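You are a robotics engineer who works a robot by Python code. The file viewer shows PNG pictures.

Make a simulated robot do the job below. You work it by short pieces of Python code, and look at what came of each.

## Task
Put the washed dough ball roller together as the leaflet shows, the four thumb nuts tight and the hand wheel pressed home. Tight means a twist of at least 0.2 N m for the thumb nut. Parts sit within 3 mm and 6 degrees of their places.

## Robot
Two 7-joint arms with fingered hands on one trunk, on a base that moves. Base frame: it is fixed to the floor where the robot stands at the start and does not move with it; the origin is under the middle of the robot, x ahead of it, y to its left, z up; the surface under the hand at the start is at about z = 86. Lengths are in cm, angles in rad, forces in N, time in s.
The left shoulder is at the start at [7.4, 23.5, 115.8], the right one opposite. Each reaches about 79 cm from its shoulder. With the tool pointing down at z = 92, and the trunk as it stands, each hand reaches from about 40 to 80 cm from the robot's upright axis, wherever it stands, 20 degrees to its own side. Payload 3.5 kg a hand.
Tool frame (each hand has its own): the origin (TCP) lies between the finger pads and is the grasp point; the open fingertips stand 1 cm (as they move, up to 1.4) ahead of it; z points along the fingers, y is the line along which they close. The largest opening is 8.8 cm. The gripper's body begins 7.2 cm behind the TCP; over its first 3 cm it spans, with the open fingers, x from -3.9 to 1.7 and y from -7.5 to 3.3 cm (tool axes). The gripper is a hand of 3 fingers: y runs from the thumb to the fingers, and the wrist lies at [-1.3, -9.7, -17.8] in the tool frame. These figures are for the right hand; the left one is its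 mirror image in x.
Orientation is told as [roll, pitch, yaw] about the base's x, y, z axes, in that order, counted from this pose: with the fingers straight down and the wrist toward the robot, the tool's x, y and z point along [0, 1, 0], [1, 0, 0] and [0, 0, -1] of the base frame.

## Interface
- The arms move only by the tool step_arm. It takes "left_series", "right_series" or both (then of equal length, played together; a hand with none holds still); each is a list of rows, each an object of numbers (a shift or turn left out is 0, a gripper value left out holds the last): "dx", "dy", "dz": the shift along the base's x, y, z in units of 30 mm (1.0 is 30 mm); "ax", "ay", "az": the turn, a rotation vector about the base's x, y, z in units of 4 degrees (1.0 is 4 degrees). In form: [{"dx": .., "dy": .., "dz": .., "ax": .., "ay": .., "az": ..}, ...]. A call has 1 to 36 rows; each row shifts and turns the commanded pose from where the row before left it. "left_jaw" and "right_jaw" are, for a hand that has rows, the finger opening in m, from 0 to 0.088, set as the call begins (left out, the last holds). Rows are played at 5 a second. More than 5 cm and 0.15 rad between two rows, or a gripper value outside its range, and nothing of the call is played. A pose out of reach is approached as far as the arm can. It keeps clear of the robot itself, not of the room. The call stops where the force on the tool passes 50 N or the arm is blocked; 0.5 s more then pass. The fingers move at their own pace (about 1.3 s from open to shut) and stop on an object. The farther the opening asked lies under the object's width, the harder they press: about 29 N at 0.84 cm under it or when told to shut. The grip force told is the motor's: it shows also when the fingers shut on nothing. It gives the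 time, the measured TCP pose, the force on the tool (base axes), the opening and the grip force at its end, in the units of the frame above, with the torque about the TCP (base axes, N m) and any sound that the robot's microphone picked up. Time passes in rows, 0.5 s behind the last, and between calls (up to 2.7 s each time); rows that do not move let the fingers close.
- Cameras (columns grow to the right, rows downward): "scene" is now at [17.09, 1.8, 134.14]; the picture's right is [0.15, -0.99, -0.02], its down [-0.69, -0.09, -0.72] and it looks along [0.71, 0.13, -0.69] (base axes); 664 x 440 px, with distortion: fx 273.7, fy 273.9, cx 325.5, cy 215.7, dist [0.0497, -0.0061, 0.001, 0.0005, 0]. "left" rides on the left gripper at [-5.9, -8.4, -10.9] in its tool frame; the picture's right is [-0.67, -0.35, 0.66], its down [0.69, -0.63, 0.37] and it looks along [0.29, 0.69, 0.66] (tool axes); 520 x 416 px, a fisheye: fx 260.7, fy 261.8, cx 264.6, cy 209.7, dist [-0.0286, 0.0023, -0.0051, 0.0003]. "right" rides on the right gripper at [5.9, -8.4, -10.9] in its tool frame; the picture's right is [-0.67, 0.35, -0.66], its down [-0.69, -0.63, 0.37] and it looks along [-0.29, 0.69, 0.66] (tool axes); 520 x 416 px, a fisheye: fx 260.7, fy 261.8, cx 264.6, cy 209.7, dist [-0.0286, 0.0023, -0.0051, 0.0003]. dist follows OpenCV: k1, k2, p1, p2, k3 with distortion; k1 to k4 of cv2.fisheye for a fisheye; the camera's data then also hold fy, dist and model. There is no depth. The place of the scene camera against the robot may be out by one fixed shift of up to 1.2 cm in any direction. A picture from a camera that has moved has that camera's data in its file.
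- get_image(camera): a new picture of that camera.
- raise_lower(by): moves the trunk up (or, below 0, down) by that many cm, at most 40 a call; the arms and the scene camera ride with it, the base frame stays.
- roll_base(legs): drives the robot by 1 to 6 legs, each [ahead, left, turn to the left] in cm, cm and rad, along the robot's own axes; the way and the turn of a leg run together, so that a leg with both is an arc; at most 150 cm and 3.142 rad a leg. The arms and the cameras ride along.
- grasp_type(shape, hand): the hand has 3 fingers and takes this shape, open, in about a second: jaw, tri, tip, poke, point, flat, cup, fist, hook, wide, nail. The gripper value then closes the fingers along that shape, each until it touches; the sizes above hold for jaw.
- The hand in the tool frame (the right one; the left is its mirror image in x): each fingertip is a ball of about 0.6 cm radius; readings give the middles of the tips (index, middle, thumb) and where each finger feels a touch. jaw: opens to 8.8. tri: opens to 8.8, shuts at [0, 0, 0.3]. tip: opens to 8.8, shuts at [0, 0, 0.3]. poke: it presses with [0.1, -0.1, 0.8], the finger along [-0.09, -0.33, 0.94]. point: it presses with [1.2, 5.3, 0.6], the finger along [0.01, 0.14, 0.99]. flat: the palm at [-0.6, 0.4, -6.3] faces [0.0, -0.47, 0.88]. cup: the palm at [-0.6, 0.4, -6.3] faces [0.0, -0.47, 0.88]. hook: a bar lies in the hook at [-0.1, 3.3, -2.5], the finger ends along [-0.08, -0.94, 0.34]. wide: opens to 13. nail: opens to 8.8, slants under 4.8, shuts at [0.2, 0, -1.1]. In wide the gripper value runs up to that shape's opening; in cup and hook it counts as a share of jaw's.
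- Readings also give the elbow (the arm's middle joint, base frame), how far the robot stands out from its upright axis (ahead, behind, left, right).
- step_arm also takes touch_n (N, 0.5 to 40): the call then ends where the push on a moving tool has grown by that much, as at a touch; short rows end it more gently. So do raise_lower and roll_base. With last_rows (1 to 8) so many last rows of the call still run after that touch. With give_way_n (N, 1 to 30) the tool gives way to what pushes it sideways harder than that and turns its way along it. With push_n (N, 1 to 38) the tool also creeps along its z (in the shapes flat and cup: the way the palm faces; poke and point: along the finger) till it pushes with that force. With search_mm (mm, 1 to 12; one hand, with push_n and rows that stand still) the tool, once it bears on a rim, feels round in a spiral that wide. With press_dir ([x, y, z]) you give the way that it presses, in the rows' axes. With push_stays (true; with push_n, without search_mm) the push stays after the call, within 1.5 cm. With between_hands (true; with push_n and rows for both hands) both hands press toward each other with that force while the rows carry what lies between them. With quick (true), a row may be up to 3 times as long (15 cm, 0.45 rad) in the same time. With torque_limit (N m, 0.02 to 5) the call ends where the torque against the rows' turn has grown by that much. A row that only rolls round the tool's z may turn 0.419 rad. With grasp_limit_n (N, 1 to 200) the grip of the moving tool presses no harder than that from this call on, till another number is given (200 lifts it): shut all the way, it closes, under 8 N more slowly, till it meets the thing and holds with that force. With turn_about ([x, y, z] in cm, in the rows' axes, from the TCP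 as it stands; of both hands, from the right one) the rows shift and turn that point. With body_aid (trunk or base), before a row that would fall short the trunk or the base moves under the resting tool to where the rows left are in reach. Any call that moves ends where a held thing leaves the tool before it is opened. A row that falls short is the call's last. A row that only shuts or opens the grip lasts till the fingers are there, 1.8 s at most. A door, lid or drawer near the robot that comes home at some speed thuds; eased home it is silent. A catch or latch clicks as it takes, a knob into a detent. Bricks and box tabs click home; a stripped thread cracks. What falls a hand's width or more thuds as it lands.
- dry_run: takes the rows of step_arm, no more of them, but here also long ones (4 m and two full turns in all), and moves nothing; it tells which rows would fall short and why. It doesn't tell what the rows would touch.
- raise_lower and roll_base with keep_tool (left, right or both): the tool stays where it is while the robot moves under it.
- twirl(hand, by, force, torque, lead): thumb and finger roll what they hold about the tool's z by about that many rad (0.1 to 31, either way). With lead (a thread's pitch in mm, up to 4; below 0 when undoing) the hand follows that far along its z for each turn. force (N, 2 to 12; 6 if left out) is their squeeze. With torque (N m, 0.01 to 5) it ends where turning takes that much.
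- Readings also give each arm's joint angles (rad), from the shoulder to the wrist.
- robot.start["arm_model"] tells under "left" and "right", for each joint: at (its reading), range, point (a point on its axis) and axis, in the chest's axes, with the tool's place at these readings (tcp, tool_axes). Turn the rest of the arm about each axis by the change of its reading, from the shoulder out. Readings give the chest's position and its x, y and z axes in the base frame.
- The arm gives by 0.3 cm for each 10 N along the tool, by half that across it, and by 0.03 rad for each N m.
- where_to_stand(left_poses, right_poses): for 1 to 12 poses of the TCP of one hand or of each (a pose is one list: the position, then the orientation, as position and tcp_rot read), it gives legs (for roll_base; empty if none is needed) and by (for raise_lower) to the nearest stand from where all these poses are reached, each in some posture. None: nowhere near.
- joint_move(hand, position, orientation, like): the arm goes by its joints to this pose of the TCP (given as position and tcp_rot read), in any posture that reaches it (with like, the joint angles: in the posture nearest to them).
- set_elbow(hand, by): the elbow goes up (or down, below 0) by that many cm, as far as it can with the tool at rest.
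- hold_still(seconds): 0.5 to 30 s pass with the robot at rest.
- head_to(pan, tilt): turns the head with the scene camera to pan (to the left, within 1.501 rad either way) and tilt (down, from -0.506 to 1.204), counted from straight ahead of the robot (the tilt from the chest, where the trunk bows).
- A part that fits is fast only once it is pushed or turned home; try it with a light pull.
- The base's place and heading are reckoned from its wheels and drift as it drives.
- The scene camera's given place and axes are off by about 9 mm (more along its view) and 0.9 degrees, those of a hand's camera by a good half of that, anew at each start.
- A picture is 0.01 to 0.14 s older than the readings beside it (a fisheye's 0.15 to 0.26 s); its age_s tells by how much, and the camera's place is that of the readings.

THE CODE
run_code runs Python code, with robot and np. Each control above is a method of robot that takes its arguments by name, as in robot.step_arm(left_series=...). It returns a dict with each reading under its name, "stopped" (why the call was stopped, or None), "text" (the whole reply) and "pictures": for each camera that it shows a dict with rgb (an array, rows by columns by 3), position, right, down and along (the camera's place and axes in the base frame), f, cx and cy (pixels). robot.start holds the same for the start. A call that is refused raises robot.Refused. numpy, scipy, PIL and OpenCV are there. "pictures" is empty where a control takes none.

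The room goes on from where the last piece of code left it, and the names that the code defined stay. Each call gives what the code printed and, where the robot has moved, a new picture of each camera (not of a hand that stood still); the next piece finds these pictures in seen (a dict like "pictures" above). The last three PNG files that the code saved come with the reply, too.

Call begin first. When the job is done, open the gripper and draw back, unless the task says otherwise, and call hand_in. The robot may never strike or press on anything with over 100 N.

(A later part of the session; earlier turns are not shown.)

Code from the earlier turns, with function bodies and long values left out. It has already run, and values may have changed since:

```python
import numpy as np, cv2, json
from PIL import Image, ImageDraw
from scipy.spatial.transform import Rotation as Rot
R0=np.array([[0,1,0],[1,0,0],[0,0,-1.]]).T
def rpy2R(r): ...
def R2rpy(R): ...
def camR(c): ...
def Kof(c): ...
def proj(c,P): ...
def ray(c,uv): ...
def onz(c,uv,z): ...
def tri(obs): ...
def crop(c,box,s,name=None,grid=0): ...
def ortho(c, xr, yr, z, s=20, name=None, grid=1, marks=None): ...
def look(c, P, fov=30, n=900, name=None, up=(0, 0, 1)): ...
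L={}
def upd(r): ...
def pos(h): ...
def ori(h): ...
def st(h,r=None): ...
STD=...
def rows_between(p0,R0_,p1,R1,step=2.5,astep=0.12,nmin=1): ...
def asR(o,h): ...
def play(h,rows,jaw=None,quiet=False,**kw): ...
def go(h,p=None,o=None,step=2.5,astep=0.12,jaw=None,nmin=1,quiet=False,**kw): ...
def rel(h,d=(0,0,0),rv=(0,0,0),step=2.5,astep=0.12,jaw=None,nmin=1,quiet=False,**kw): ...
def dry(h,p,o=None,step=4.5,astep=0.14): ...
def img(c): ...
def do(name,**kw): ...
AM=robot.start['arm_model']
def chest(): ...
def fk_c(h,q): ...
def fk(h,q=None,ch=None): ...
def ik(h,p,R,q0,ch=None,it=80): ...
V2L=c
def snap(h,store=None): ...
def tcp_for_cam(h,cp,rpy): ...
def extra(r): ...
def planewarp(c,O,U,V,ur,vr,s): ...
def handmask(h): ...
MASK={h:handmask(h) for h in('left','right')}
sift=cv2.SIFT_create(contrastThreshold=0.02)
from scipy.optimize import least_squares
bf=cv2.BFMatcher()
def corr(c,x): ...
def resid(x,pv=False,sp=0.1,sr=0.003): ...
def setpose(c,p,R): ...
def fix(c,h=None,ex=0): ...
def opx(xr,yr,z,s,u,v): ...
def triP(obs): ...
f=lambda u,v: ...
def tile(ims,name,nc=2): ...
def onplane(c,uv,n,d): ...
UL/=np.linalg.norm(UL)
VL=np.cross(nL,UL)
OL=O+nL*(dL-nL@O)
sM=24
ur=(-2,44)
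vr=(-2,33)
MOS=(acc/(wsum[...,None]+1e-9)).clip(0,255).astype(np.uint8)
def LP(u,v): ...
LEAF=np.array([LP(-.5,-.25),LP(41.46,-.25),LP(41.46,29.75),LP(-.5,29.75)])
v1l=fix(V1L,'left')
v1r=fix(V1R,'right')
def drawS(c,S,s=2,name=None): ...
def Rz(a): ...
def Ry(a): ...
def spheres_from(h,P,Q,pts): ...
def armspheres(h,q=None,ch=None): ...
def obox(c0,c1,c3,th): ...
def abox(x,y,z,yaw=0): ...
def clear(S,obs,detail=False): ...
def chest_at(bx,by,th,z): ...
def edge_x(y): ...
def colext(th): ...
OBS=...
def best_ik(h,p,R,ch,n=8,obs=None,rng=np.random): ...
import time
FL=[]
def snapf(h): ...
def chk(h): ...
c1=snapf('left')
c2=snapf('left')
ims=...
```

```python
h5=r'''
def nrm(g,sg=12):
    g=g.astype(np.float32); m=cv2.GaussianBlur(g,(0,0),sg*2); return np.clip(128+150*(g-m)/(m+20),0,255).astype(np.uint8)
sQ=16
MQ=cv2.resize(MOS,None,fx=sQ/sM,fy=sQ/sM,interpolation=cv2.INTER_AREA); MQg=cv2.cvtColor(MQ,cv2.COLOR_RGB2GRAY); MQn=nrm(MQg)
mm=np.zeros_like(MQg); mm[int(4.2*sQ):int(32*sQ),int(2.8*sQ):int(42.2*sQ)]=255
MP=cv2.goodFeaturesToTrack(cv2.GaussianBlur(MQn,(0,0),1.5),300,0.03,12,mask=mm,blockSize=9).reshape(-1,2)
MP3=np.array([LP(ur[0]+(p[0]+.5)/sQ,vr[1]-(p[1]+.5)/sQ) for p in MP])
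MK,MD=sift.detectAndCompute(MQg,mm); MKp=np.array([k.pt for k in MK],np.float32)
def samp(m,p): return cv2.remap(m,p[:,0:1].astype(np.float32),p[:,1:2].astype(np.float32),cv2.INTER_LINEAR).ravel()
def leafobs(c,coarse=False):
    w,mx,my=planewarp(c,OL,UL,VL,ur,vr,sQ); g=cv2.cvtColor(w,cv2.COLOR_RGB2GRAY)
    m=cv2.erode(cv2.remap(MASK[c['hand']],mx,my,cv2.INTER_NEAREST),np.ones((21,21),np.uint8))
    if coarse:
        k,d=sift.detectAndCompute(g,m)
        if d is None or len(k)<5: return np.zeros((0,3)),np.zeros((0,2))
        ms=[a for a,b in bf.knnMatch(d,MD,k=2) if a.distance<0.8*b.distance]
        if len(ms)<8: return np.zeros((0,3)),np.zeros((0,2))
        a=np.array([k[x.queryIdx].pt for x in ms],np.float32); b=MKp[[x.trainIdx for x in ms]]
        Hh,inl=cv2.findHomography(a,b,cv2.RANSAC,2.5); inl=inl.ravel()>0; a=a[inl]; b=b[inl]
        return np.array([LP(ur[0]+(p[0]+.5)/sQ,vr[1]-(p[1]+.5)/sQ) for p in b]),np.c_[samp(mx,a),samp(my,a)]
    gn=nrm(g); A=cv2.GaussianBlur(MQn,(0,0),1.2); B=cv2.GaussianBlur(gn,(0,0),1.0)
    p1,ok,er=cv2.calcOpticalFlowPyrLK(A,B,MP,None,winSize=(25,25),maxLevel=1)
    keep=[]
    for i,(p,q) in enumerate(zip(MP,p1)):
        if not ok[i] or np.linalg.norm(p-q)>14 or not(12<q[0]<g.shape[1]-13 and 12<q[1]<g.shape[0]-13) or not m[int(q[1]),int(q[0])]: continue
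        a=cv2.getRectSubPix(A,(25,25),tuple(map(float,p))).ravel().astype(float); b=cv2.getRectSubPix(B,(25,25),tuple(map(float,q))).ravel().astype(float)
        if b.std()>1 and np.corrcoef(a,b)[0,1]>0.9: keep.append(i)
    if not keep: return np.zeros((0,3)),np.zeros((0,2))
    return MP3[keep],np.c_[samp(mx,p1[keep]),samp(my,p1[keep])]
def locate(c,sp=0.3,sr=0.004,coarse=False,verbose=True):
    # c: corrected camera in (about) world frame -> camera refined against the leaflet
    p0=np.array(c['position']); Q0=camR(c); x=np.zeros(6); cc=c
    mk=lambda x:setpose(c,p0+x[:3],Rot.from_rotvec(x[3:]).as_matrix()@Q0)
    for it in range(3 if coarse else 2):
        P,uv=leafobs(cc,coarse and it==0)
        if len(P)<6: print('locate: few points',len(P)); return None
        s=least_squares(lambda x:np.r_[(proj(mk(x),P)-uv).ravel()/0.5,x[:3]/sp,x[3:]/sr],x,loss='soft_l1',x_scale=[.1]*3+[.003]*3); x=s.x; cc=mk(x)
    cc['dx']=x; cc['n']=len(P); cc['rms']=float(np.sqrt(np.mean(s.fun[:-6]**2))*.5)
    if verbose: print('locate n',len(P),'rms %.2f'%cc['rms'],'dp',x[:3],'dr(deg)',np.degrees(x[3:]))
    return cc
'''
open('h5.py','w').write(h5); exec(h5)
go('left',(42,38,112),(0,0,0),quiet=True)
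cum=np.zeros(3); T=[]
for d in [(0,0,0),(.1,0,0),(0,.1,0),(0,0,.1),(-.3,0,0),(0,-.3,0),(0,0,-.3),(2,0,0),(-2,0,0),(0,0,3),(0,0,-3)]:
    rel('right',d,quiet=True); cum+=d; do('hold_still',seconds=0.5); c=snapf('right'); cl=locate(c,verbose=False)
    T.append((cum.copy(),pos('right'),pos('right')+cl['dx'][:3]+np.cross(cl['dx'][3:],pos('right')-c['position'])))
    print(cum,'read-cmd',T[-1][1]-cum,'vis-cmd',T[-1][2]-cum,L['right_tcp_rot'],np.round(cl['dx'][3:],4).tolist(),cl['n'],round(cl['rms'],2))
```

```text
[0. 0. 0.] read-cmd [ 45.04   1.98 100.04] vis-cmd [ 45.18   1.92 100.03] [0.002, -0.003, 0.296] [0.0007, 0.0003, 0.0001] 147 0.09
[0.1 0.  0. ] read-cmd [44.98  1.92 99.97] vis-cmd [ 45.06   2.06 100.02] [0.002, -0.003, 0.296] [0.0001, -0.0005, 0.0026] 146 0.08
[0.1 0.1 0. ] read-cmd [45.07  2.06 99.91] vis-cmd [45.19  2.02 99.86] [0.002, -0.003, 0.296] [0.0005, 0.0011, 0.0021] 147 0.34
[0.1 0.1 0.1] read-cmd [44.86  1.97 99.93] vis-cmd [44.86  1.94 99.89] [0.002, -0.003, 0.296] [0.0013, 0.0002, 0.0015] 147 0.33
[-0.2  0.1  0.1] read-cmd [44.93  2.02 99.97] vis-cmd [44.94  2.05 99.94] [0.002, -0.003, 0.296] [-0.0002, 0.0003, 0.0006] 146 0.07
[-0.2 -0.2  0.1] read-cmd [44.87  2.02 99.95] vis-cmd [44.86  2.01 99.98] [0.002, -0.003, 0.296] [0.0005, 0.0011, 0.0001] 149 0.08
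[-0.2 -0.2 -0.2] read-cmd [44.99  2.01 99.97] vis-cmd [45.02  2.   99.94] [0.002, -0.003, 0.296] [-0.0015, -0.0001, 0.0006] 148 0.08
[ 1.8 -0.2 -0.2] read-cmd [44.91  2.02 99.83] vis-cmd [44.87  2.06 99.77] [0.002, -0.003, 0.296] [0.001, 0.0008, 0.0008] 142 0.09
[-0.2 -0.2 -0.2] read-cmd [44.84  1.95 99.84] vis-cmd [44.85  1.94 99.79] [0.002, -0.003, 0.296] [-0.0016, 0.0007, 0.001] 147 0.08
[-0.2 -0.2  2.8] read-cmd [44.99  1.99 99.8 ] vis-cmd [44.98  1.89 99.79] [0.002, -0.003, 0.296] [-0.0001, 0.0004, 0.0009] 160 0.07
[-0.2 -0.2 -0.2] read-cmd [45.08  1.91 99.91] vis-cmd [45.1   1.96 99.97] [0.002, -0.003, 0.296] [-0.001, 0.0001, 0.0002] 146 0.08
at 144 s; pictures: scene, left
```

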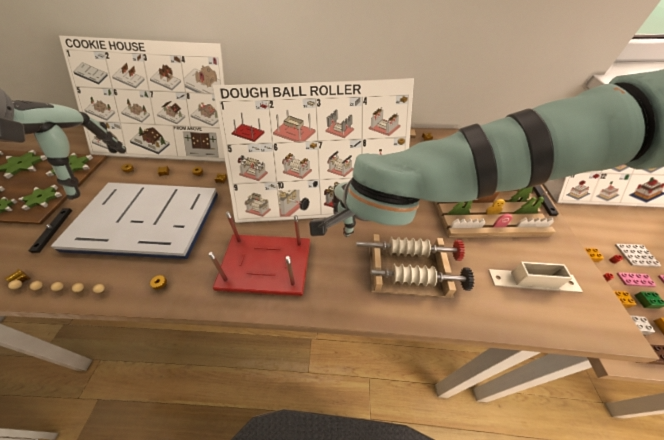

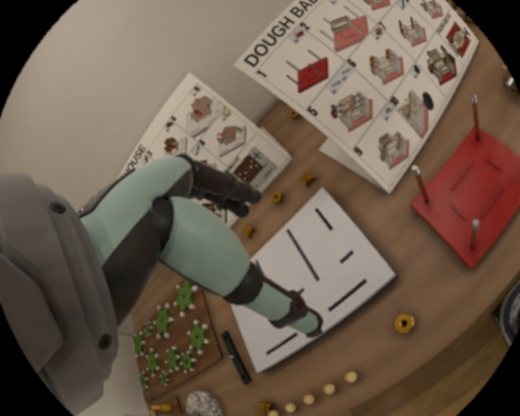

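```python
go('right',(44,3,89),(0,0,0.0))
r=rel('right',(0,0,-3),step=0.1,touch_n=2.0); print(r['text'])
r=do('hold_still',seconds=1.0); print(r['text'])
ct=snapf('right')
rel('right',(0,0,3))
```

```text
right p [43.72  3.07 88.98] rpy [-0.001, -0.007, -0.001] F [-0.9, -0.2, 0.6] T [0.02, 0.01, -0.04] w 2.37 gf 0.0 stop None
  >> stopped in row 22 (right hand): the force on the tool changed by as much as was asked; the commanded pose now lies on the row's line, as far along as the tool got
right p [43.84  3.07 87.05] rpy [-0.004, -0.001, 0.003] F [-0.1, -0.7, -0.5] T [-0.02, 0.0, -0.03] w 2.61 gf 0.0 stop stopped in row 22 (right hand): the force on the tool changed by as much as was asked; the commanded pose now lies on the row's line, as far along as the tool got
time_s: 150.8
left_position: [41.74, 38.0, 111.88]
left_tcp_rot: [-0.002, -0.003, 0.007]
left_ft_force: [0.4, -0.6, 0.4]
left_ft_torque: [0.01, 0.0, 0.0]
left_gripper_width: 8.78
left_gripper_force: 0.2
left_shape: jaw
left_fingertips: [[-0.45, 4.92, 0.17], [0.95, 4.98, 0.26], [-0.06, -4.99, 0.14]]
left_joint angles: [0.602, 2.079, -0.414, 2.173, 1.902, -1.007, 0.967]
left_elbow: [5.82, 50.38, 132.95]
right_position: [43.84, 3.07, 87.05]
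right_tcp_rot: [-0.004, -0.001, 0.003]
right_ft_force: [-0.1, -0.7, -0.5]
right_ft_torque: [-0.02, 0.0, -0.03]
right_gripper_width: 2.61
right_gripper_force: 0.0
right_shape: tri
right_fingertips: [[0.82, 1.83, 0.27], [-0.74, 1.81, 0.31], [0.09, -1.96, 0.15]]
right_joint angles: [1.756, 0.361, -1.911, 1.813, -2.719, 1.414, -1.405]
right_elbow: [36.18, -20.78, 122.38]
right joints allow a turn about the tool's z of: [5.236, -3.665]
trunk travel left (down, up): [-26.7, 18.8]
robot x, y, heading: [-0.03, 0.05, -0.001]
stands out: [48.9, 23.0, 58.5, 29.8]
chest position: [0.1, 0.31, 119.08]
chest axes: [[0.9953, -0.0002, -0.0968], [0.0, 1.0, -0.0016], [0.0968, 0.0016, 0.9953]]
head pan, tilt: [0.099, 0.75]
stopped in row 22 (right hand): the force on the tool changed by as much as was asked; the commanded pose now lies on the row's line, as far along as the tool got
time_s: 151.8
left_position: [41.73, 37.99, 111.89]
left_tcp_rot: [-0.002, -0.003, 0.007]
left_ft_force: [-0.2, 0.0, 0.5]
left_mean force: [-0.07, 0.09, 0.05]
left_ft_torque: [-0.04, -0.04, 0.0]
left_gripper_width: 8.78
left_gripper_force: 0.1
left_shape: jaw
left_fingertips: [[-0.45, 4.92, 0.17], [0.95, 4.98, 0.26], [-0.06, -4.99, 0.14]]
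left_joint angles: [0.602, 2.079, -0.415, 2.173, 1.902, -1.007, 0.967]
left_elbow: [5.82, 50.38, 132.95]
right_position: [43.84, 3.06, 87.08]
right_tcp_rot: [-0.004, -0.003, 0.001]
right_ft_force: [0.2, 0.2, -0.5]
right_mean force: [-0.06, 0.0, -0.07]
right_ft_torque: [0.0, 0.02, 0.01]
right_gripper_width: 2.61
right_gripper_force: 0.0
right_shape: tri
right_fingertips: [[0.82, 1.83, 0.27], [-0.74, 1.81, 0.31], [0.09, -1.96, 0.15]]
right_joint angles: [1.756, 0.361, -1.911, 1.813, -2.719, 1.414, -1.405]
right_elbow: [35.83, -21.22, 122.29]
trunk travel left (down, up): [-26.7, 18.8]
robot x, y, heading: [-0.03, 0.05, -0.001]
stands out: [48.8, 23.0, 58.5, 29.8]
chest position: [0.09, 0.3, 119.08]
chest axes: [[0.9953, -0.0002, -0.0967], [0.0, 1.0, -0.0016], [0.0967, 0.0016, 0.9953]]
head pan, tilt: [0.099, 0.75]
right p [43.73  3.12 89.84] rpy [-0.004, -0.003, 0.001] F [0.0, -0.3, -0.3] T [-0.02, 0.02, 0.0] w 2.61 gf 0.0 stop None
at 153 s; pictures: scene, right
```

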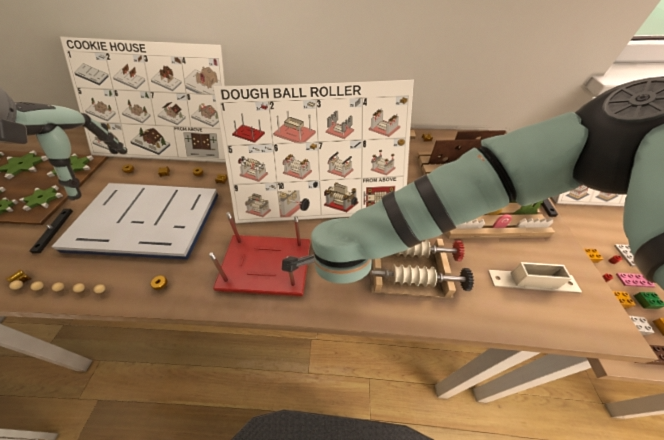

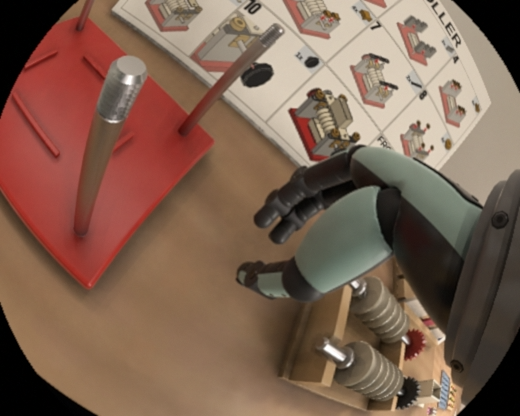

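```python
h6=r'''
RAW=dict(L); W=np.zeros(3); CMD={}
def WR(): return Rz(W[2])
def toW(p): return WR()@np.array(p,float)+[W[0],W[1],0]
def toO(p): return WR().T@(np.array(p,float)-[W[0],W[1],0])
def reconv():
    L.update(RAW)
    for h in ('left','right'):
        L[h+'_position']=toW(RAW[h+'_position']); L[h+'_elbow']=toW(RAW[h+'_elbow'])
        L[h+'_tcp_rot']=R2rpy(WR()@rpy2R(RAW[h+'_tcp_rot']))
    L['chest position']=toW(RAW['chest position']); L['chest axes']=np.array(RAW['chest axes'])@WR().T
    b=RAW['robot x, y, heading']; L['base']=np.r_[toW([b[0],b[1],0])[:2],b[2]+W[2]]
def upd(r):
    for h in ('left','right'): RAW.pop(h+'_mean force',None); L.pop(h+'_mean force',None)
    for k in list(RAW):
        if 'touch' in k: RAW.pop(k); L.pop(k,None)
    for k,v in r.items():
        if k not in ('pictures','text'): RAW[k]=v
    reconv(); return r
def resync(h): CMD[h]=[np.array(RAW[h+'_position'],float),rpy2R(RAW[h+'_tcp_rot'])]
def cmd(h): return toW(CMD[h][0]),WR()@CMD[h][1]
def st(h):
    f=L.get(h+'_mean force',L[h+'_ft_force'])
    print(h,'p',pos(h),'rpy',np.round(L[h+'_tcp_rot'],3).tolist(),'F',f,'T',L[h+'_ft_torque'],'w',L[h+'_gripper_width'],'gf',L[h+'_gripper_force'],'cl',clear(armspheres(h),OBS))
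def extra(r):
    e=[l for l in r['text'].split('\n') if l.strip() and not l.startswith(STD) and 'joints allow a turn' not in l and 'mean force' not in l]
    if e: print('  >>',' | '.join(e))
def rowsO(rows):
    out=[]; Q=WR().T
    for r in rows:
        d=Q@[r['dx'],r['dy'],r['dz']]; a=Q@[r['ax'],r['ay'],r['az']]
        out.append(dict(dx=float(d[0]),dy=float(d[1]),dz=float(d[2]),ax=float(a[0]),ay=float(a[1]),az=float(a[2])))
    return out
def play(h,rows,jaw=None,quiet=False,**kw):
    r=None; rows=rowsO(rows)
    for i in range(0,len(rows),36):
        a={h+'_series':rows[i:i+36]}
        if jaw is not None: a[h+'_jaw']=float(jaw)/100
        r=upd(robot.step_arm(**a,**kw)); extra(r)
        for x in rows[i:i+36]:
            CMD[h][0]=CMD[h][0]+3*np.array([x['dx'],x['dy'],x['dz']]); CMD[h][1]=Rot.from_rotvec(np.radians(4)*np.array([x['ax'],x['ay'],x['az']])).as_matrix()@CMD[h][1]
        bad=r['stopped'] or 'out of reach' in r['text'] or any(k in kw for k in('push_n','give_way_n','turn_about'))
        if bad: resync(h)
        elif np.linalg.norm(RAW[h+'_ft_force'])<2.0:
            e=np.array(RAW[h+'_position'])-CMD[h][0]; CMD[h][0]=CMD[h][0]+(0.25 if np.linalg.norm(e)<0.5 else 1)*e
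            ev=Rot.from_matrix(rpy2R(RAW[h+'_tcp_rot'])@CMD[h][1].T).as_rotvec(); CMD[h][1]=Rot.from_rotvec((0.25 if np.linalg.norm(ev)<0.03 else 1)*ev).as_matrix()@CMD[h][1]
        if r['stopped'] or 'out of reach' in r['text']: break
    if not quiet: st(h)
    return r
def simpath(h,rows,obs=None,q=None,p=None,Q=None,ch=None,load=None):
    obs=OBS if obs is None else obs
    q=np.array(L[h+'_joint angles']) if q is None else q
    if p is None: p,Q=pos(h),ori(h)
    P0,Q0,_,_=fk(h,q,ch); off=p-P0; worst=(99,'',0); emax=0
    for x in rows:
        p=p+3*np.array([x['dx'],x['dy'],x['dz']]); Q=Rot.from_rotvec(np.radians(4)*np.array([x['ax'],x['ay'],x['az']])).as_matrix()@Q
        q,e=ik(h,p-off,Q,q,ch,15); emax=max(emax,e); S=armspheres(h,q,ch); S[:,:3]+=off
        if load is not None: S=np.vstack([S,np.c_[p+np.array(load)[:,:3]@Q.T,np.array(load)[:,3]]])
        c=clear(S,obs)
        if c[0]<worst[0]: worst=c
    return worst,round(emax,3),q
class Unsafe(Exception): pass
def guard(h,rows,margin,skip=()):
    if margin is None: return
    w,e,q=simpath(h,rows,{k:v for k,v in OBS.items() if k not in skip})
    if w[0]<margin: raise Unsafe(str((w,e)))
def go(h,p=None,o=None,step=2.5,astep=0.12,jaw=None,nmin=1,quiet=False,margin=1.0,skip=(),tail=0,**kw):
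    p0,Q0=cmd(h); p=p0 if p is None else np.array(p,float); Q=Q0 if o is None else asR(o,h)
    rows=rows_between(p0,Q0,p,Q,step,astep,nmin); guard(h,rows,margin,skip)
    return play(h,rows+[dict(dx=0,dy=0,dz=0,ax=0,ay=0,az=0)]*tail,jaw,quiet,**kw)
def rel(h,d=(0,0,0),rv=(0,0,0),step=2.5,astep=0.12,jaw=None,nmin=1,quiet=False,margin=None,skip=(),tail=0,**kw):
    rows=rows_between(np.zeros(3),np.eye(3),d,Rot.from_rotvec(rv).as_matrix(),step,astep,nmin); guard(h,rows,margin,skip)
    return play(h,rows+[dict(dx=0,dy=0,dz=0,ax=0,ay=0,az=0)]*tail,jaw,quiet,**kw)
def dry(h,p,o=None,step=4.5,astep=0.14,verbose=True):
    p0,Q0=cmd(h); Q=Q0 if o is None else asR(o,h)
    rows=rows_between(p0,Q0,p,Q,step,astep)
    if len(rows)>36: rows=rows_between(p0,Q0,p,Q,1e3,1e3,36)
    r=robot.dry_run(**{h+'_series':rowsO(rows)})
    if verbose: print([l for l in r['text'].split('\n') if 'fingertips' not in l],simpath(h,rows))
    return r
def do(name,**kw):
    r=upd(getattr(robot,name)(**kw)); extra(r)
    if name in('roll_base','raise_lower'):
        resync('left'); resync('right')
    if name in('joint_move','twirl','set_elbow'): resync(kw['hand'])
    return r
def camW(c):
    return setpose(c,toW(c['position']),WR()@camR(c))
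def snapf(h,wait=0.5):
    if wait: do('hold_still',seconds=wait)
    c=camW(img(h)); c['hand']=h
    if h!='scene': c['tcp']=pos(h); c['R']=ori(h); c['tips']=np.array(L[h+'_fingertips'])
    return fix(c)
def jm(h,p,o,like=None):
    a=dict(hand=h,position=[float(x) for x in toO(p)],orientation=[float(x) for x in R2rpy(WR().T@asR(o,h))])
    if like is not None: a['like']=[float(x) for x in like]
    r=do('joint_move',**a); st(h); return r
'''
open('h6.py','w').write(h6); exec(h6)
reconv(); resync('left'); resync('right')
del OBS['rods']
RODS={'NR':np.array([38.28,11.17]),'FR':np.array([47.91,11.41]),'FL':np.array([47.54,25.03]),'NL':np.array([37.91,24.81])}
for k,v in RODS.items(): OBS[k]=abox((v[0]-.4,v[0]+.4),(v[1]-.4,v[1]+.4),(86,97.1))
OBS['rollers']=abox((40,52),(-23,-2),(86,91.8))
st('right')
cl=locate(ct)
ortho(cl,(34,52),(6,24),87.2,s=50,name='a.png',grid=1,marks=list(RODS.values()));
rel('right',(0,-2,16))
```

```text
right p [43.73  3.12 89.84] rpy [-0.004, -0.003, 0.001] F [-0.06, 0.0, -0.07] T [-0.02, 0.02, 0.0] w 2.61 gf 0.0 cl (3.7, 'NR', 25)
locate n 103 rms 0.14 dp [0.02 0.02 0.08] dr(deg) [ 0.03  0.08 -0.11]
right p [ 43.8    1.07 106.04] rpy [-0.004, -0.003, 0.001] F [0.1, -0.3, 0.0] T [0.02, -0.01, -0.01] w 2.61 gf 0.1 cl (14.4, 'NR', 28)
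at 155 s; pictures: scene, right, a.png
```

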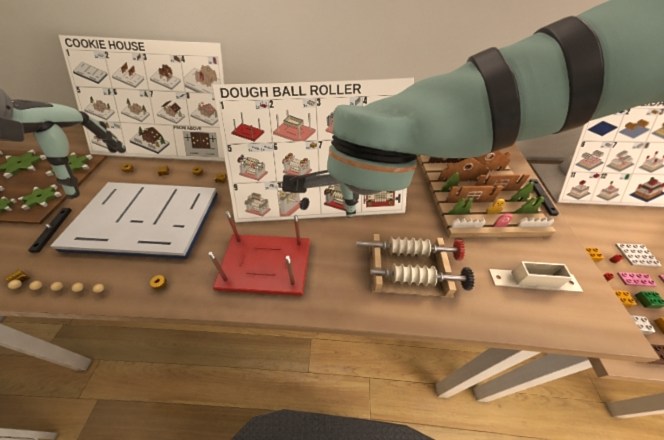

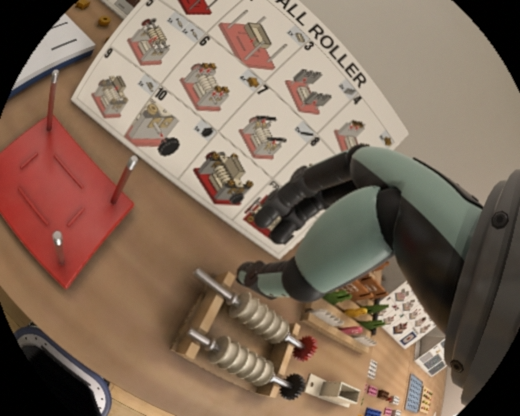

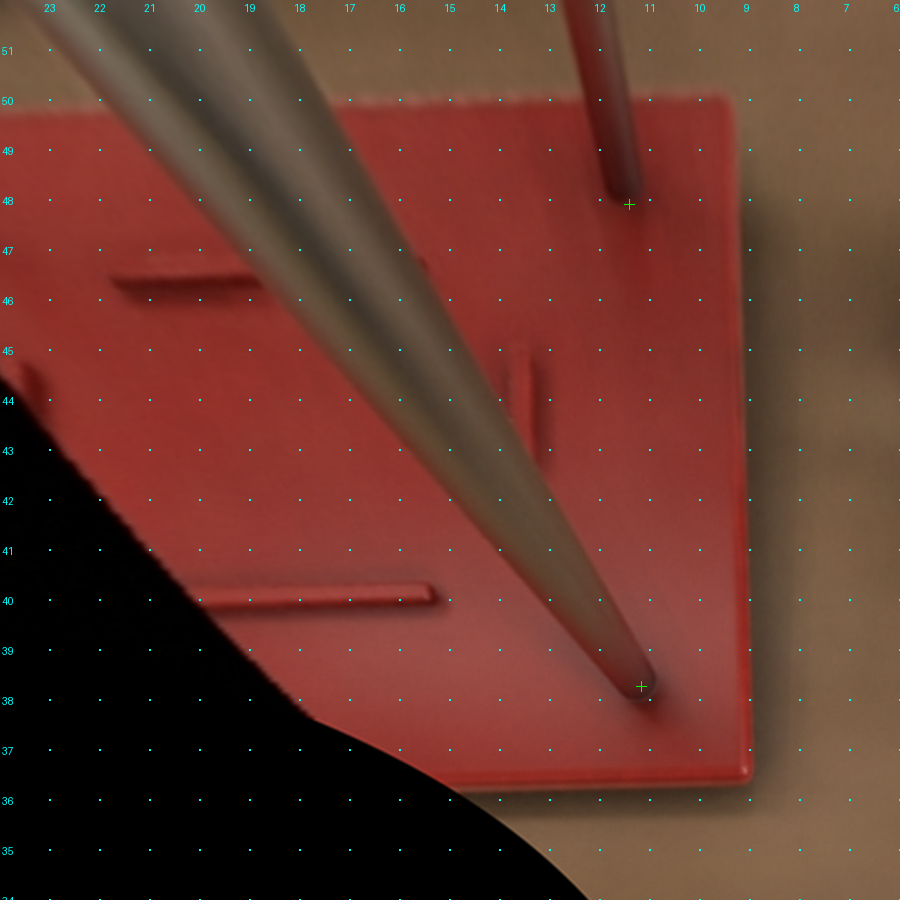

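```python
def drawpts(v,S=None,lines=None,name=None,col=(0,255,0)):
    im=Image.fromarray(v['rgb'].copy()); d=ImageDraw.Draw(im)
    for x in (S if S is not None else []):
        u=proj(v,x[:3])[0]; r=(x[3] if len(x)>3 else 0)*v['f']/((np.array(x[:3])-v['position'])@v['along'])
        if r>0: d.ellipse([u[0]-r,u[1]-r,u[0]+r,u[1]+r],outline=col)
        d.line([u[0]-3,u[1],u[0]+3,u[1]],fill=col); d.line([u[0],u[1]-3,u[0],u[1]+3],fill=col)
    for l in (lines if lines is not None else []):
        d.line([tuple(p) for p in proj(v,l)],fill=col)
    if name: im.save(name)
    return im
def tipsW(c): return np.c_[c['tcp']+c['tips']@c['R'].T,np.full(3,0.6)]
ims=[]
do('grasp_type',shape='tri',hand='left')
for w in (2.4,0.2):
    for h in ('left','right'):
        rel(h,jaw=w,nmin=6,quiet=True); c=snapf(h); print(L[h+'_fingertips'])
        ims.append(drawpts(look(c,pos(h),fov=26,n=600),list(tipsW(c))+[pos(h)]))
tile(ims,'a.png')
```

```text
[[-0.71, 1.76, 0.34], [0.66, 1.83, 0.2], [0.02, -2.0, 0.19]]
[[0.82, 1.83, 0.27], [-0.74, 1.81, 0.31], [0.09, -1.96, 0.15]]
[[-0.63, 0.6, 0.28], [0.71, 0.68, 0.33], [0.0, -0.62, 0.19]]
[[0.75, 0.67, 0.33], [-0.62, 0.74, 0.24], [-0.1, -0.82, 0.27]]
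at 166 s; pictures: scene, right, left, a.png
```

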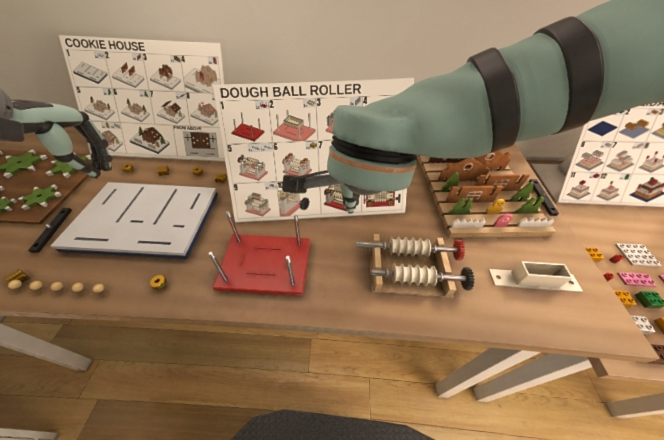

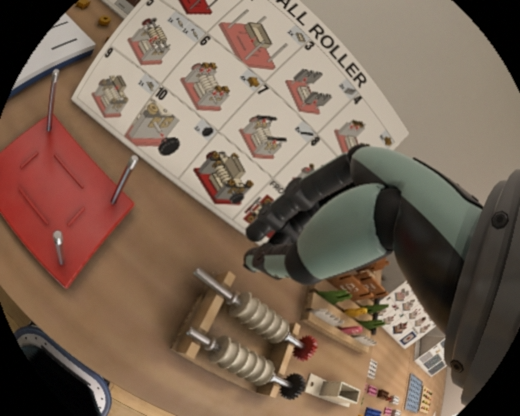

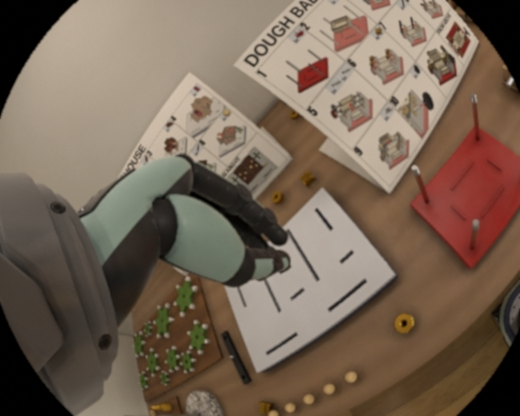

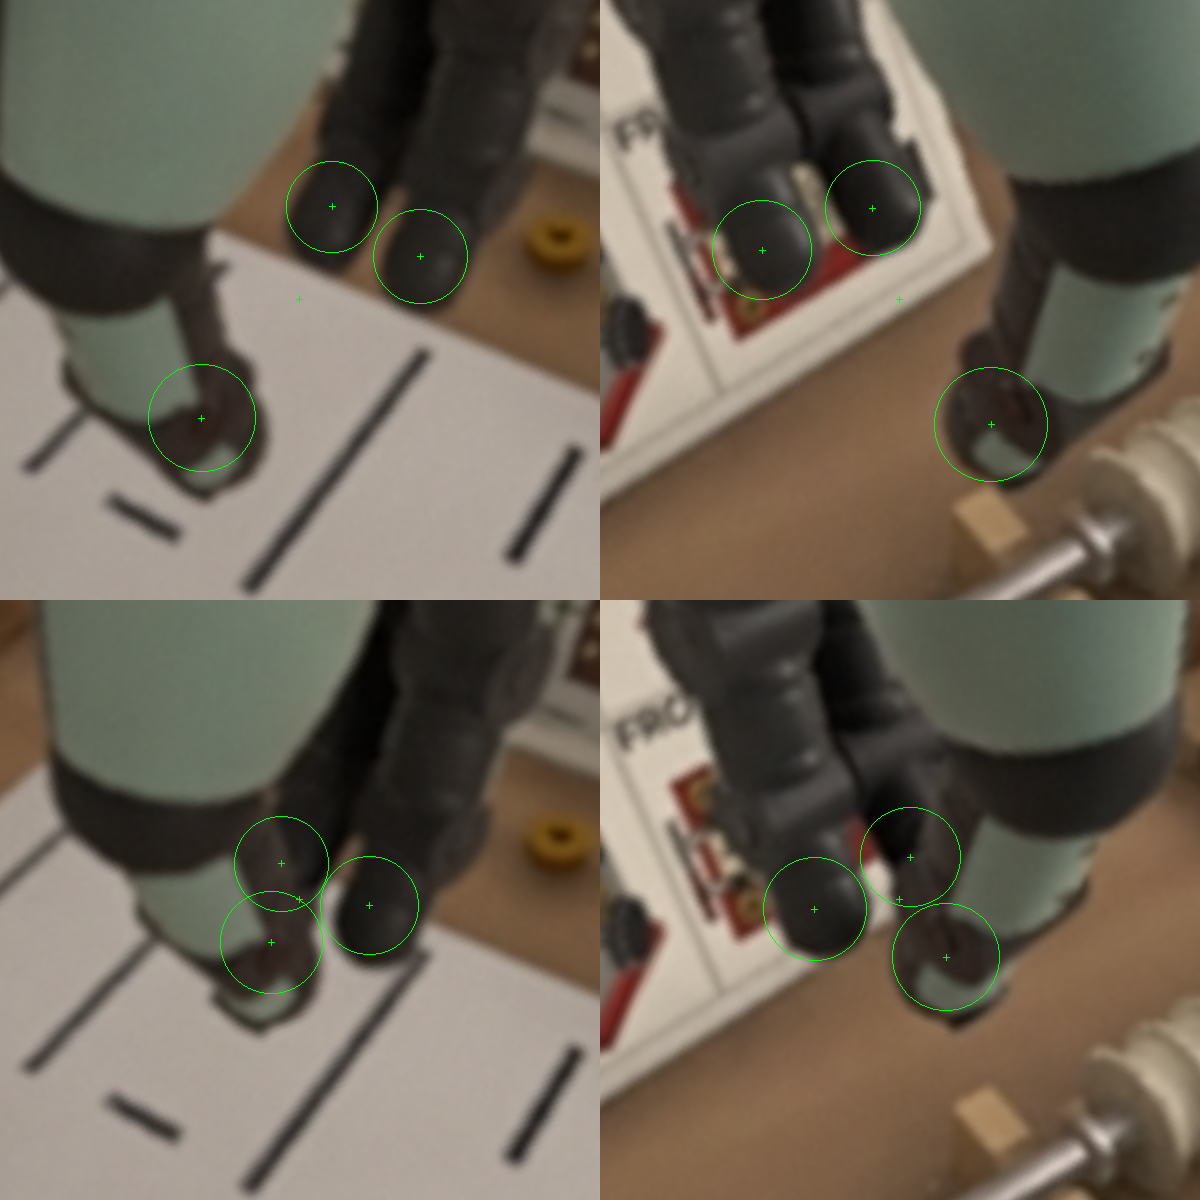

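```python
a=locate(v1l); b=locate(v1r)
ortho(a,(72,104),(-45,40),87,s=16,name='a.png',grid=2); ortho(b,(60,104),(-55,35),87,s=15,name='b.png',grid=2);
```

```text
locate n 122 rms 0.23 dp [0.03 0.1  0.07] dr(deg) [-0.02 -0.01 -0.07]
locate n 187 rms 0.11 dp [-0.17  0.09 -0.04] dr(deg) [-0.05  0.04 -0.06]
at 166 s; pictures: a.png, b.png
```

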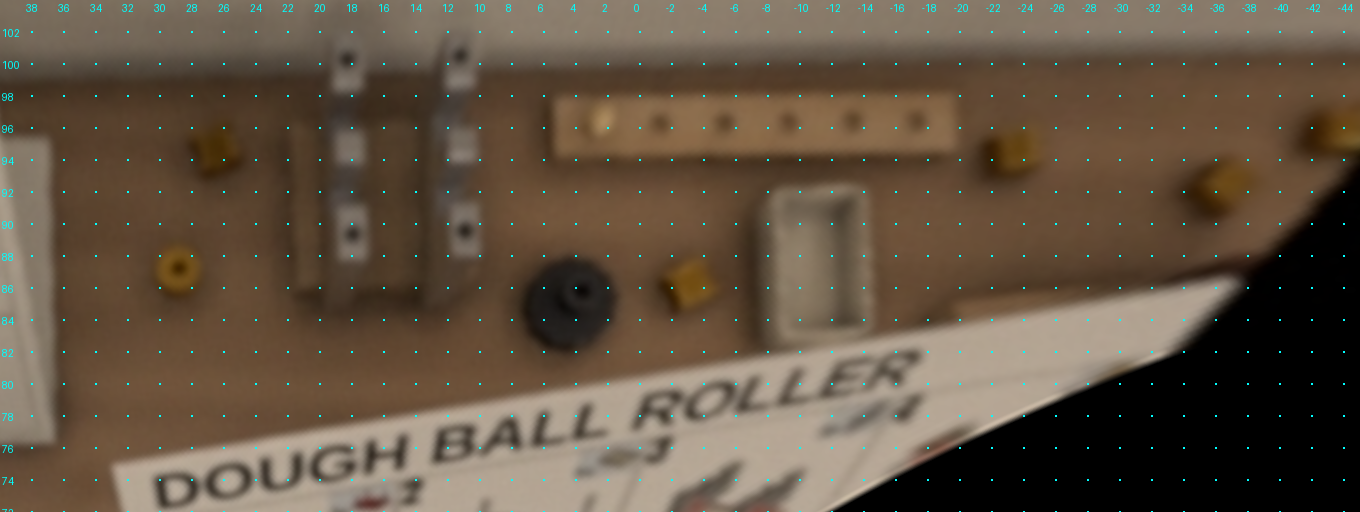

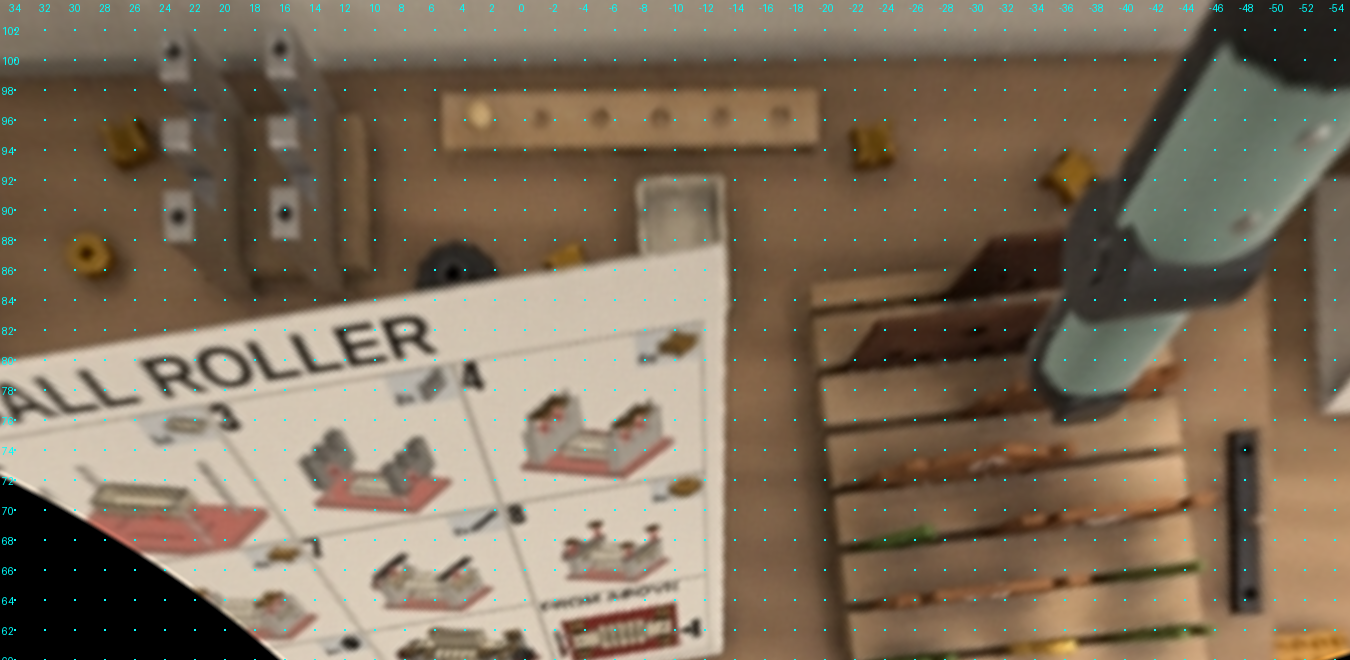

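```python
h7=r'''
from scipy.optimize import minimize
def _rod(a,t):
    K=np.array([[0,-a[2],a[1]],[a[2],0,-a[0]],[-a[1],a[0],0]]); return K,K@K
_KK={h:[_rod(np.array(a)/np.linalg.norm(a),0) for a in AM[h]['axis']] for h in AM}
_PT={h:np.array(AM[h]['point'],float) for h in AM}; _AX={h:np.array(AM[h]['axis'],float)/np.linalg.norm(AM[h]['axis'],axis=1)[:,None] for h in AM}
def _orth(T): u,s,vt=np.linalg.svd(T); return u@vt
_TT={h:_orth(np.array(AM[h]['tool_axes'],float).T) for h in AM}; _I=np.eye(3)
def fk_c(h,q):
    m=AM[h]; R=_I; t=np.zeros(3); pts=np.empty((7,3)); axs=np.empty((7,3))
    for i in range(7):
        p=_PT[h][i]; pts[i]=R@p+t; axs[i]=R@_AX[h][i]; d=q[i]-m['at'][i]; K,K2=_KK[h][i]
        R=R@(_I+np.sin(d)*K+(1-np.cos(d))*K2); t=pts[i]-R@p
    return R@np.array(m['tcp'])+t, R@_TT[h], pts, axs
def Rg(yaw,tilt=0,pitch=0):
    # closing axis (thumb->fingers) points along yaw; tilt: turn about it; pitch: fingers swing forward (+)
    return Rz(yaw)@Rot.from_rotvec([tilt,0,0]).as_matrix()@Ry(-pitch)@R0
def plan_stand(h,p,yawr,tiltr=(0,0),pitchr=(0,0),thr=None,byr=(-70,80),zr=(115,137),n=10,obs=None,gap=1.5,q4=0.3,seed=0):
    obs=obs or OBS; rg=np.array(AM[h]['range']); rng=np.random.default_rng(seed); sg=1 if h=='right' else -1
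    thr=thr or (sorted((sg*1.0,sg*1.75)))
    B=[(a+.12,b-.12) for a,b in rg]; B[3]=(q4,B[3][1]); B+=[byr,tuple(thr),zr,yawr,tiltr,pitchr,(-20,7)]
    B=np.array(B,float); sc=np.r_[np.ones(7),20,1,20,1,1,1,5]
    def ev(y):
        x=y*sc; ch=chest_at(edge_x(x[7])-gap-colext(x[8]),x[7],x[8],x[9]); P,Q,pts,axs=fk(h,x[:7],ch); return x,P,Q,pts
    def eq(y):
        x,P,Q,pts=ev(y); return np.r_[(P-p)/10,Rot.from_matrix(Q@Rg(*x[10:13]).T).as_rotvec()]
    def iq(y):
        x,P,Q,pts=ev(y); d=clear(spheres_from(h,P,Q,pts),obs,True); return (np.array([v[0] for v in d.values()])-x[13])/10
    out=[]
    for k in range(n):
        x0=rng.uniform(B[:,0],B[:,1]); x0[:4]=[1.5,1.5,rng.uniform(-2,0),0.7]; x0[7]=np.clip(p[1]-sg*20,*byr); x0[13]=-5
        ch=chest_at(edge_x(x0[7])-gap-colext(x0[8]),x0[7],x0[8],x0[9]); x0[:7],_=ik(h,p,Rg(*x0[10:13]),x0[:7],ch,20); x0=np.clip(x0,B[:,0],B[:,1])
        s=minimize(lambda y:-y[13]+1.0*(y[11]**2+2*y[12]**2),x0/sc,method='SLSQP',bounds=B/sc[:,None],constraints=[dict(type='eq',fun=eq),dict(type='ineq',fun=iq)],options=dict(maxiter=50))
        if np.abs(eq(s.x)).max()<0.01:
            x,P,Q,pts=ev(s.x); out.append((clear(spheres_from(h,P,Q,pts),obs),x))
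    out.sort(key=lambda o:-o[0][0])
    for c,x in out[:3]: print('  ',c,'q',x[:7],'by %.1f th %.2f z %.1f yaw %.2f tilt %.2f pitch %.2f'%tuple(x[7:13]))
    if not out: print('   none')
    return out
'''
open('h7.py','w').write(h7); exec(h7)
OBS['wall']=abox((100.3,110.3),(-100,100),(0,250),0.023)
OBS['frames']=abox((85,97.5),(12,21.5),(86,95.2)); OBS['rack']=abox((53.5,86),(-45,-21),(86,98.5),0.13)
OBS['strut']=obox(LEAF[0]+[14.8,2.5,-.5]+UL*5,LEAF[1]+[14.8,2.5,-.5]-UL*5,LEAF[0]+UL*5+VL*22,0.3)
t0=time.time()
print('tray'); o=plan_stand('right',np.array([87.3,-10.3,87.6]),(1.59,1.59),n=5); print(time.time()-t0)
print('B5'); o=plan_stand('right',np.array([86,-3,87.2]),(0,3),n=5)
print('wheel'); o=plan_stand('right',np.array([85,4.3,88.5]),(0,3),(-.4,.4),(-.3,.3),n=5)
print('B8'); o=plan_stand('right',np.array([95.5,-43.5,87.2]),(-1,1),(-.4,.4),n=5)
```

```text
tray
   (-1.5, 'rack', 25) q [0.34 1.   1.87 0.35 2.74 1.63 0.96] by -29.7 th 1.54 z 127.7 yaw 1.59 tilt 0.00 pitch 0.00
   (-1.5, 'rack', 25) q [ 0.49  1.07  2.45  0.3  -0.12 -1.56 -1.32] by -30.9 th 1.53 z 127.2 yaw 1.59 tilt 0.00 pitch 0.00
   (-1.5, 'rack', 25) q [ 0.94  1.22 -0.94  0.3   2.72 -1.4  -1.  ] by -29.7 th 1.16 z 116.3 yaw 1.59 tilt 0.00 pitch 0.00
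5.2401041984558105
B5
   (4.3, 'rack', 18) q [ 0.43  1.24 -0.09  0.37  2.16 -1.22 -0.81] by -41.8 th 1.59 z 119.8 yaw 1.55 tilt 0.00 pitch 0.00
   (0.9, 'leaf', 14) q [0.47 0.9  1.92 0.3  2.74 1.17 1.41] by -33.4 th 1.59 z 131.4 yaw 1.32 tilt 0.00 pitch 0.00
   (-3.3, 'leaf', 17) q [ 0.6   0.57  0.48  0.69  2.74  1.05 -2.88] by -20.1 th 1.10 z 129.0 yaw 0.12 tilt 0.00 pitch 0.00
wheel
   (2.5, 'leaf', 16) q [-0.05  1.36  0.1   1.07 -1.79  0.65 -2.88] by -40.0 th 1.59 z 115.0 yaw 0.74 tilt 0.40 pitch 0.12
   (1.4, 'leaf', 14) q [ 0.03  1.67 -1.68  0.89  0.28  1.15  0.47] by -1.1 th 1.59 z 126.6 yaw 1.98 tilt -0.04 pitch -0.27
   (-1.9, 'leaf', 14) q [0.14 0.97 2.45 0.3  2.22 1.48 0.7 ] by -2.9 th 1.59 z 137.0 yaw 1.73 tilt -0.04 pitch -0.26
B8
   (1.6, 'rack', 20) q [ 0.61  1.22  0.25  0.33  2.74  1.78 -2.32] by -48.6 th 1.34 z 115.6 yaw -1.00 tilt -0.10 pitch 0.00
   (-0.6, 'rack', 25) q [0.45 0.81 1.73 0.48 2.72 0.77 2.88] by -58.6 th 1.44 z 130.2 yaw 0.01 tilt 0.28 pitch 0.00
   (-0.6, 'rack', 25) q [ 0.19  1.62 -1.4   0.91  2.09 -0.11  1.18] by -66.4 th 1.63 z 123.9 yaw 0.01 tilt 0.28 pitch 0.00
at 166 s; pictures: none, as the robot has not moved
```

```python
go('right',(40,-22,116),(0,0,0),jaw=4); go('left',(38,22,116),(0,0,0),jaw=4)
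do('raise_lower',by=8); print(L['chest position'],L['chest axes'],L['stands out'])
r=do('roll_base',legs=[[0,0,1.59]]); print(r['stopped'],L['base'])
r=do('roll_base',legs=[[-33,0,0]]); print(r['stopped'],L['base'])
do('head_to',pan=-1.1,tilt=0.7)
c=snapf('scene'); cl=locate(c,sp=3,sr=0.05,coarse=True)
```

```text
right p [ 40.29 -22.09 116.11] rpy [-0.001, 0.005, 0.004] F [-0.5, -0.1, -0.2] T [0.0, 0.01, -0.01] w 3.86 gf 0.0 cl (21.1, 'rack', 27)
left p [ 38.21  21.95 115.93] rpy [0.003, -0.006, 0.001] F [0.0, 0.1, -0.4] T [0.01, -0.04, 0.04] w 4.02 gf 0.0 cl (21.1, 'NL', 28)
[ -1.79   0.05 127.24] [[ 1.    0.   -0.03]
 [ 0.    1.    0.  ]
 [ 0.03 -0.    1.  ]] [45.6, 23.0, 55.6, 55.3]
None [-0.16 -0.11  1.59]
None [  1.11 -32.94   1.59]
locate n 260 rms 0.09 dp [0.7  0.64 0.21] dr(deg) [-0.29  0.14  0.78]
at 183 s; pictures: scene, right, left
```

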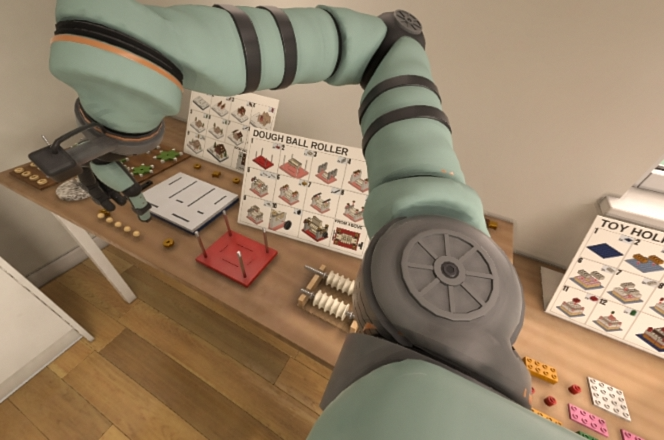

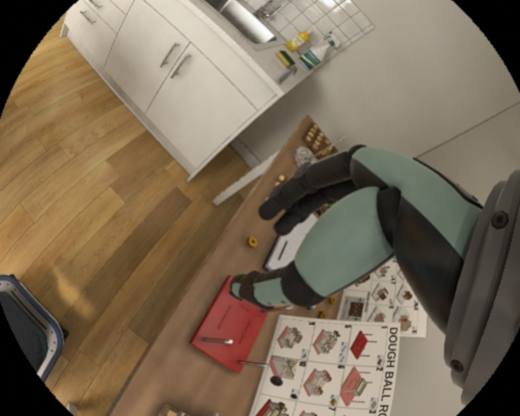

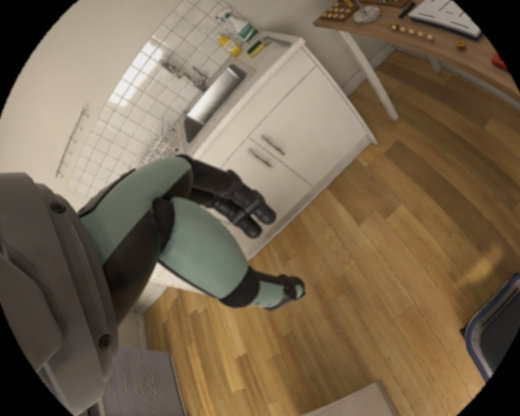

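```python
def applyW(c,cl,verbose=True):
    global W
    th=Rot.from_matrix(camR(cl)@camR(c).T).as_rotvec()[2]
    t=cl['position'][:2]-(Rz(th)@c['position'])[:2]
    W=np.r_[(Rz(th)@np.r_[W[:2],0])[:2]+t,W[2]+th]; reconv()
    if verbose: print('W',np.round(W,4).tolist(),'base',L['base'])
def reloc(h,coarse=True):
    c=snapf(h); cl=locate(c,sp=3,sr=0.05,coarse=coarse,verbose=False)
    if cl is None: return None
    # planar fit: x,y,heading free, the rest tight
    P,uv=leafobs(cl); p0=c['position']; Q0=camR(c)
    mk=lambda x:setpose(c,p0+x[:3],Rot.from_rotvec(x[3:]).as_matrix()@Q0)
    sg=np.array([3,3,.15,.003,.003,.05])
    s=least_squares(lambda x:np.r_[(proj(mk(x),P)-uv).ravel()/0.5,x/sg],cl['dx'],loss='soft_l1',x_scale=[.1]*3+[.003]*3)
    cl=mk(s.x); print('reloc',h,'n',len(P),'rms %.2f'%(np.sqrt(np.mean(s.fun[:-6]**2))*.5),s.x[:3],np.degrees(s.x[3:]))
    applyW(c,cl); return cl
applyW(c,cl)
go('right',(48,0,118),(0,0,0.5))
cl=reloc('right')
dry('left',(14,8,118),(0,0,0.1))
go('left',(14,8,118),(0,0,0.1))
c=snapf('left'); look(c,(24,-33,86),fov=60,n=1000,name='a.png');
```

```text
W [0.3318, 0.5101, 0.0135] base [  1.89 -32.39   1.61]
right p [ 48.2    0.1  117.92] rpy [-0.006, 0.002, 0.5] F [0.4, -0.3, 0.7] T [-0.01, 0.02, -0.01] w 3.86 gf 0.0 cl (21.0, 'leaf', 27)
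reloc right n 202 rms 0.09 [-0.26 -0.42 -0.12] [ 0.01 -0.04  0.2 ]
W [0.0705, -0.0386, 0.017] base [  1.74 -32.93   1.61]
['every row is in reach'] ((29.9, 'NR', 27), np.float64(0.0), array([ 1.49,  0.31, -0.9 ,  1.49,  1.94, -1.53,  0.35]))
left p [ 14.05   8.12 117.97] rpy [-0.002, -0.003, 0.1] F [-0.2, -0.1, 0.1] T [0.0, -0.01, 0.02] w 4.05 gf 0.1 cl (29.8, 'NR', 27)
at 190 s; pictures: scene, right, left, a.png
```

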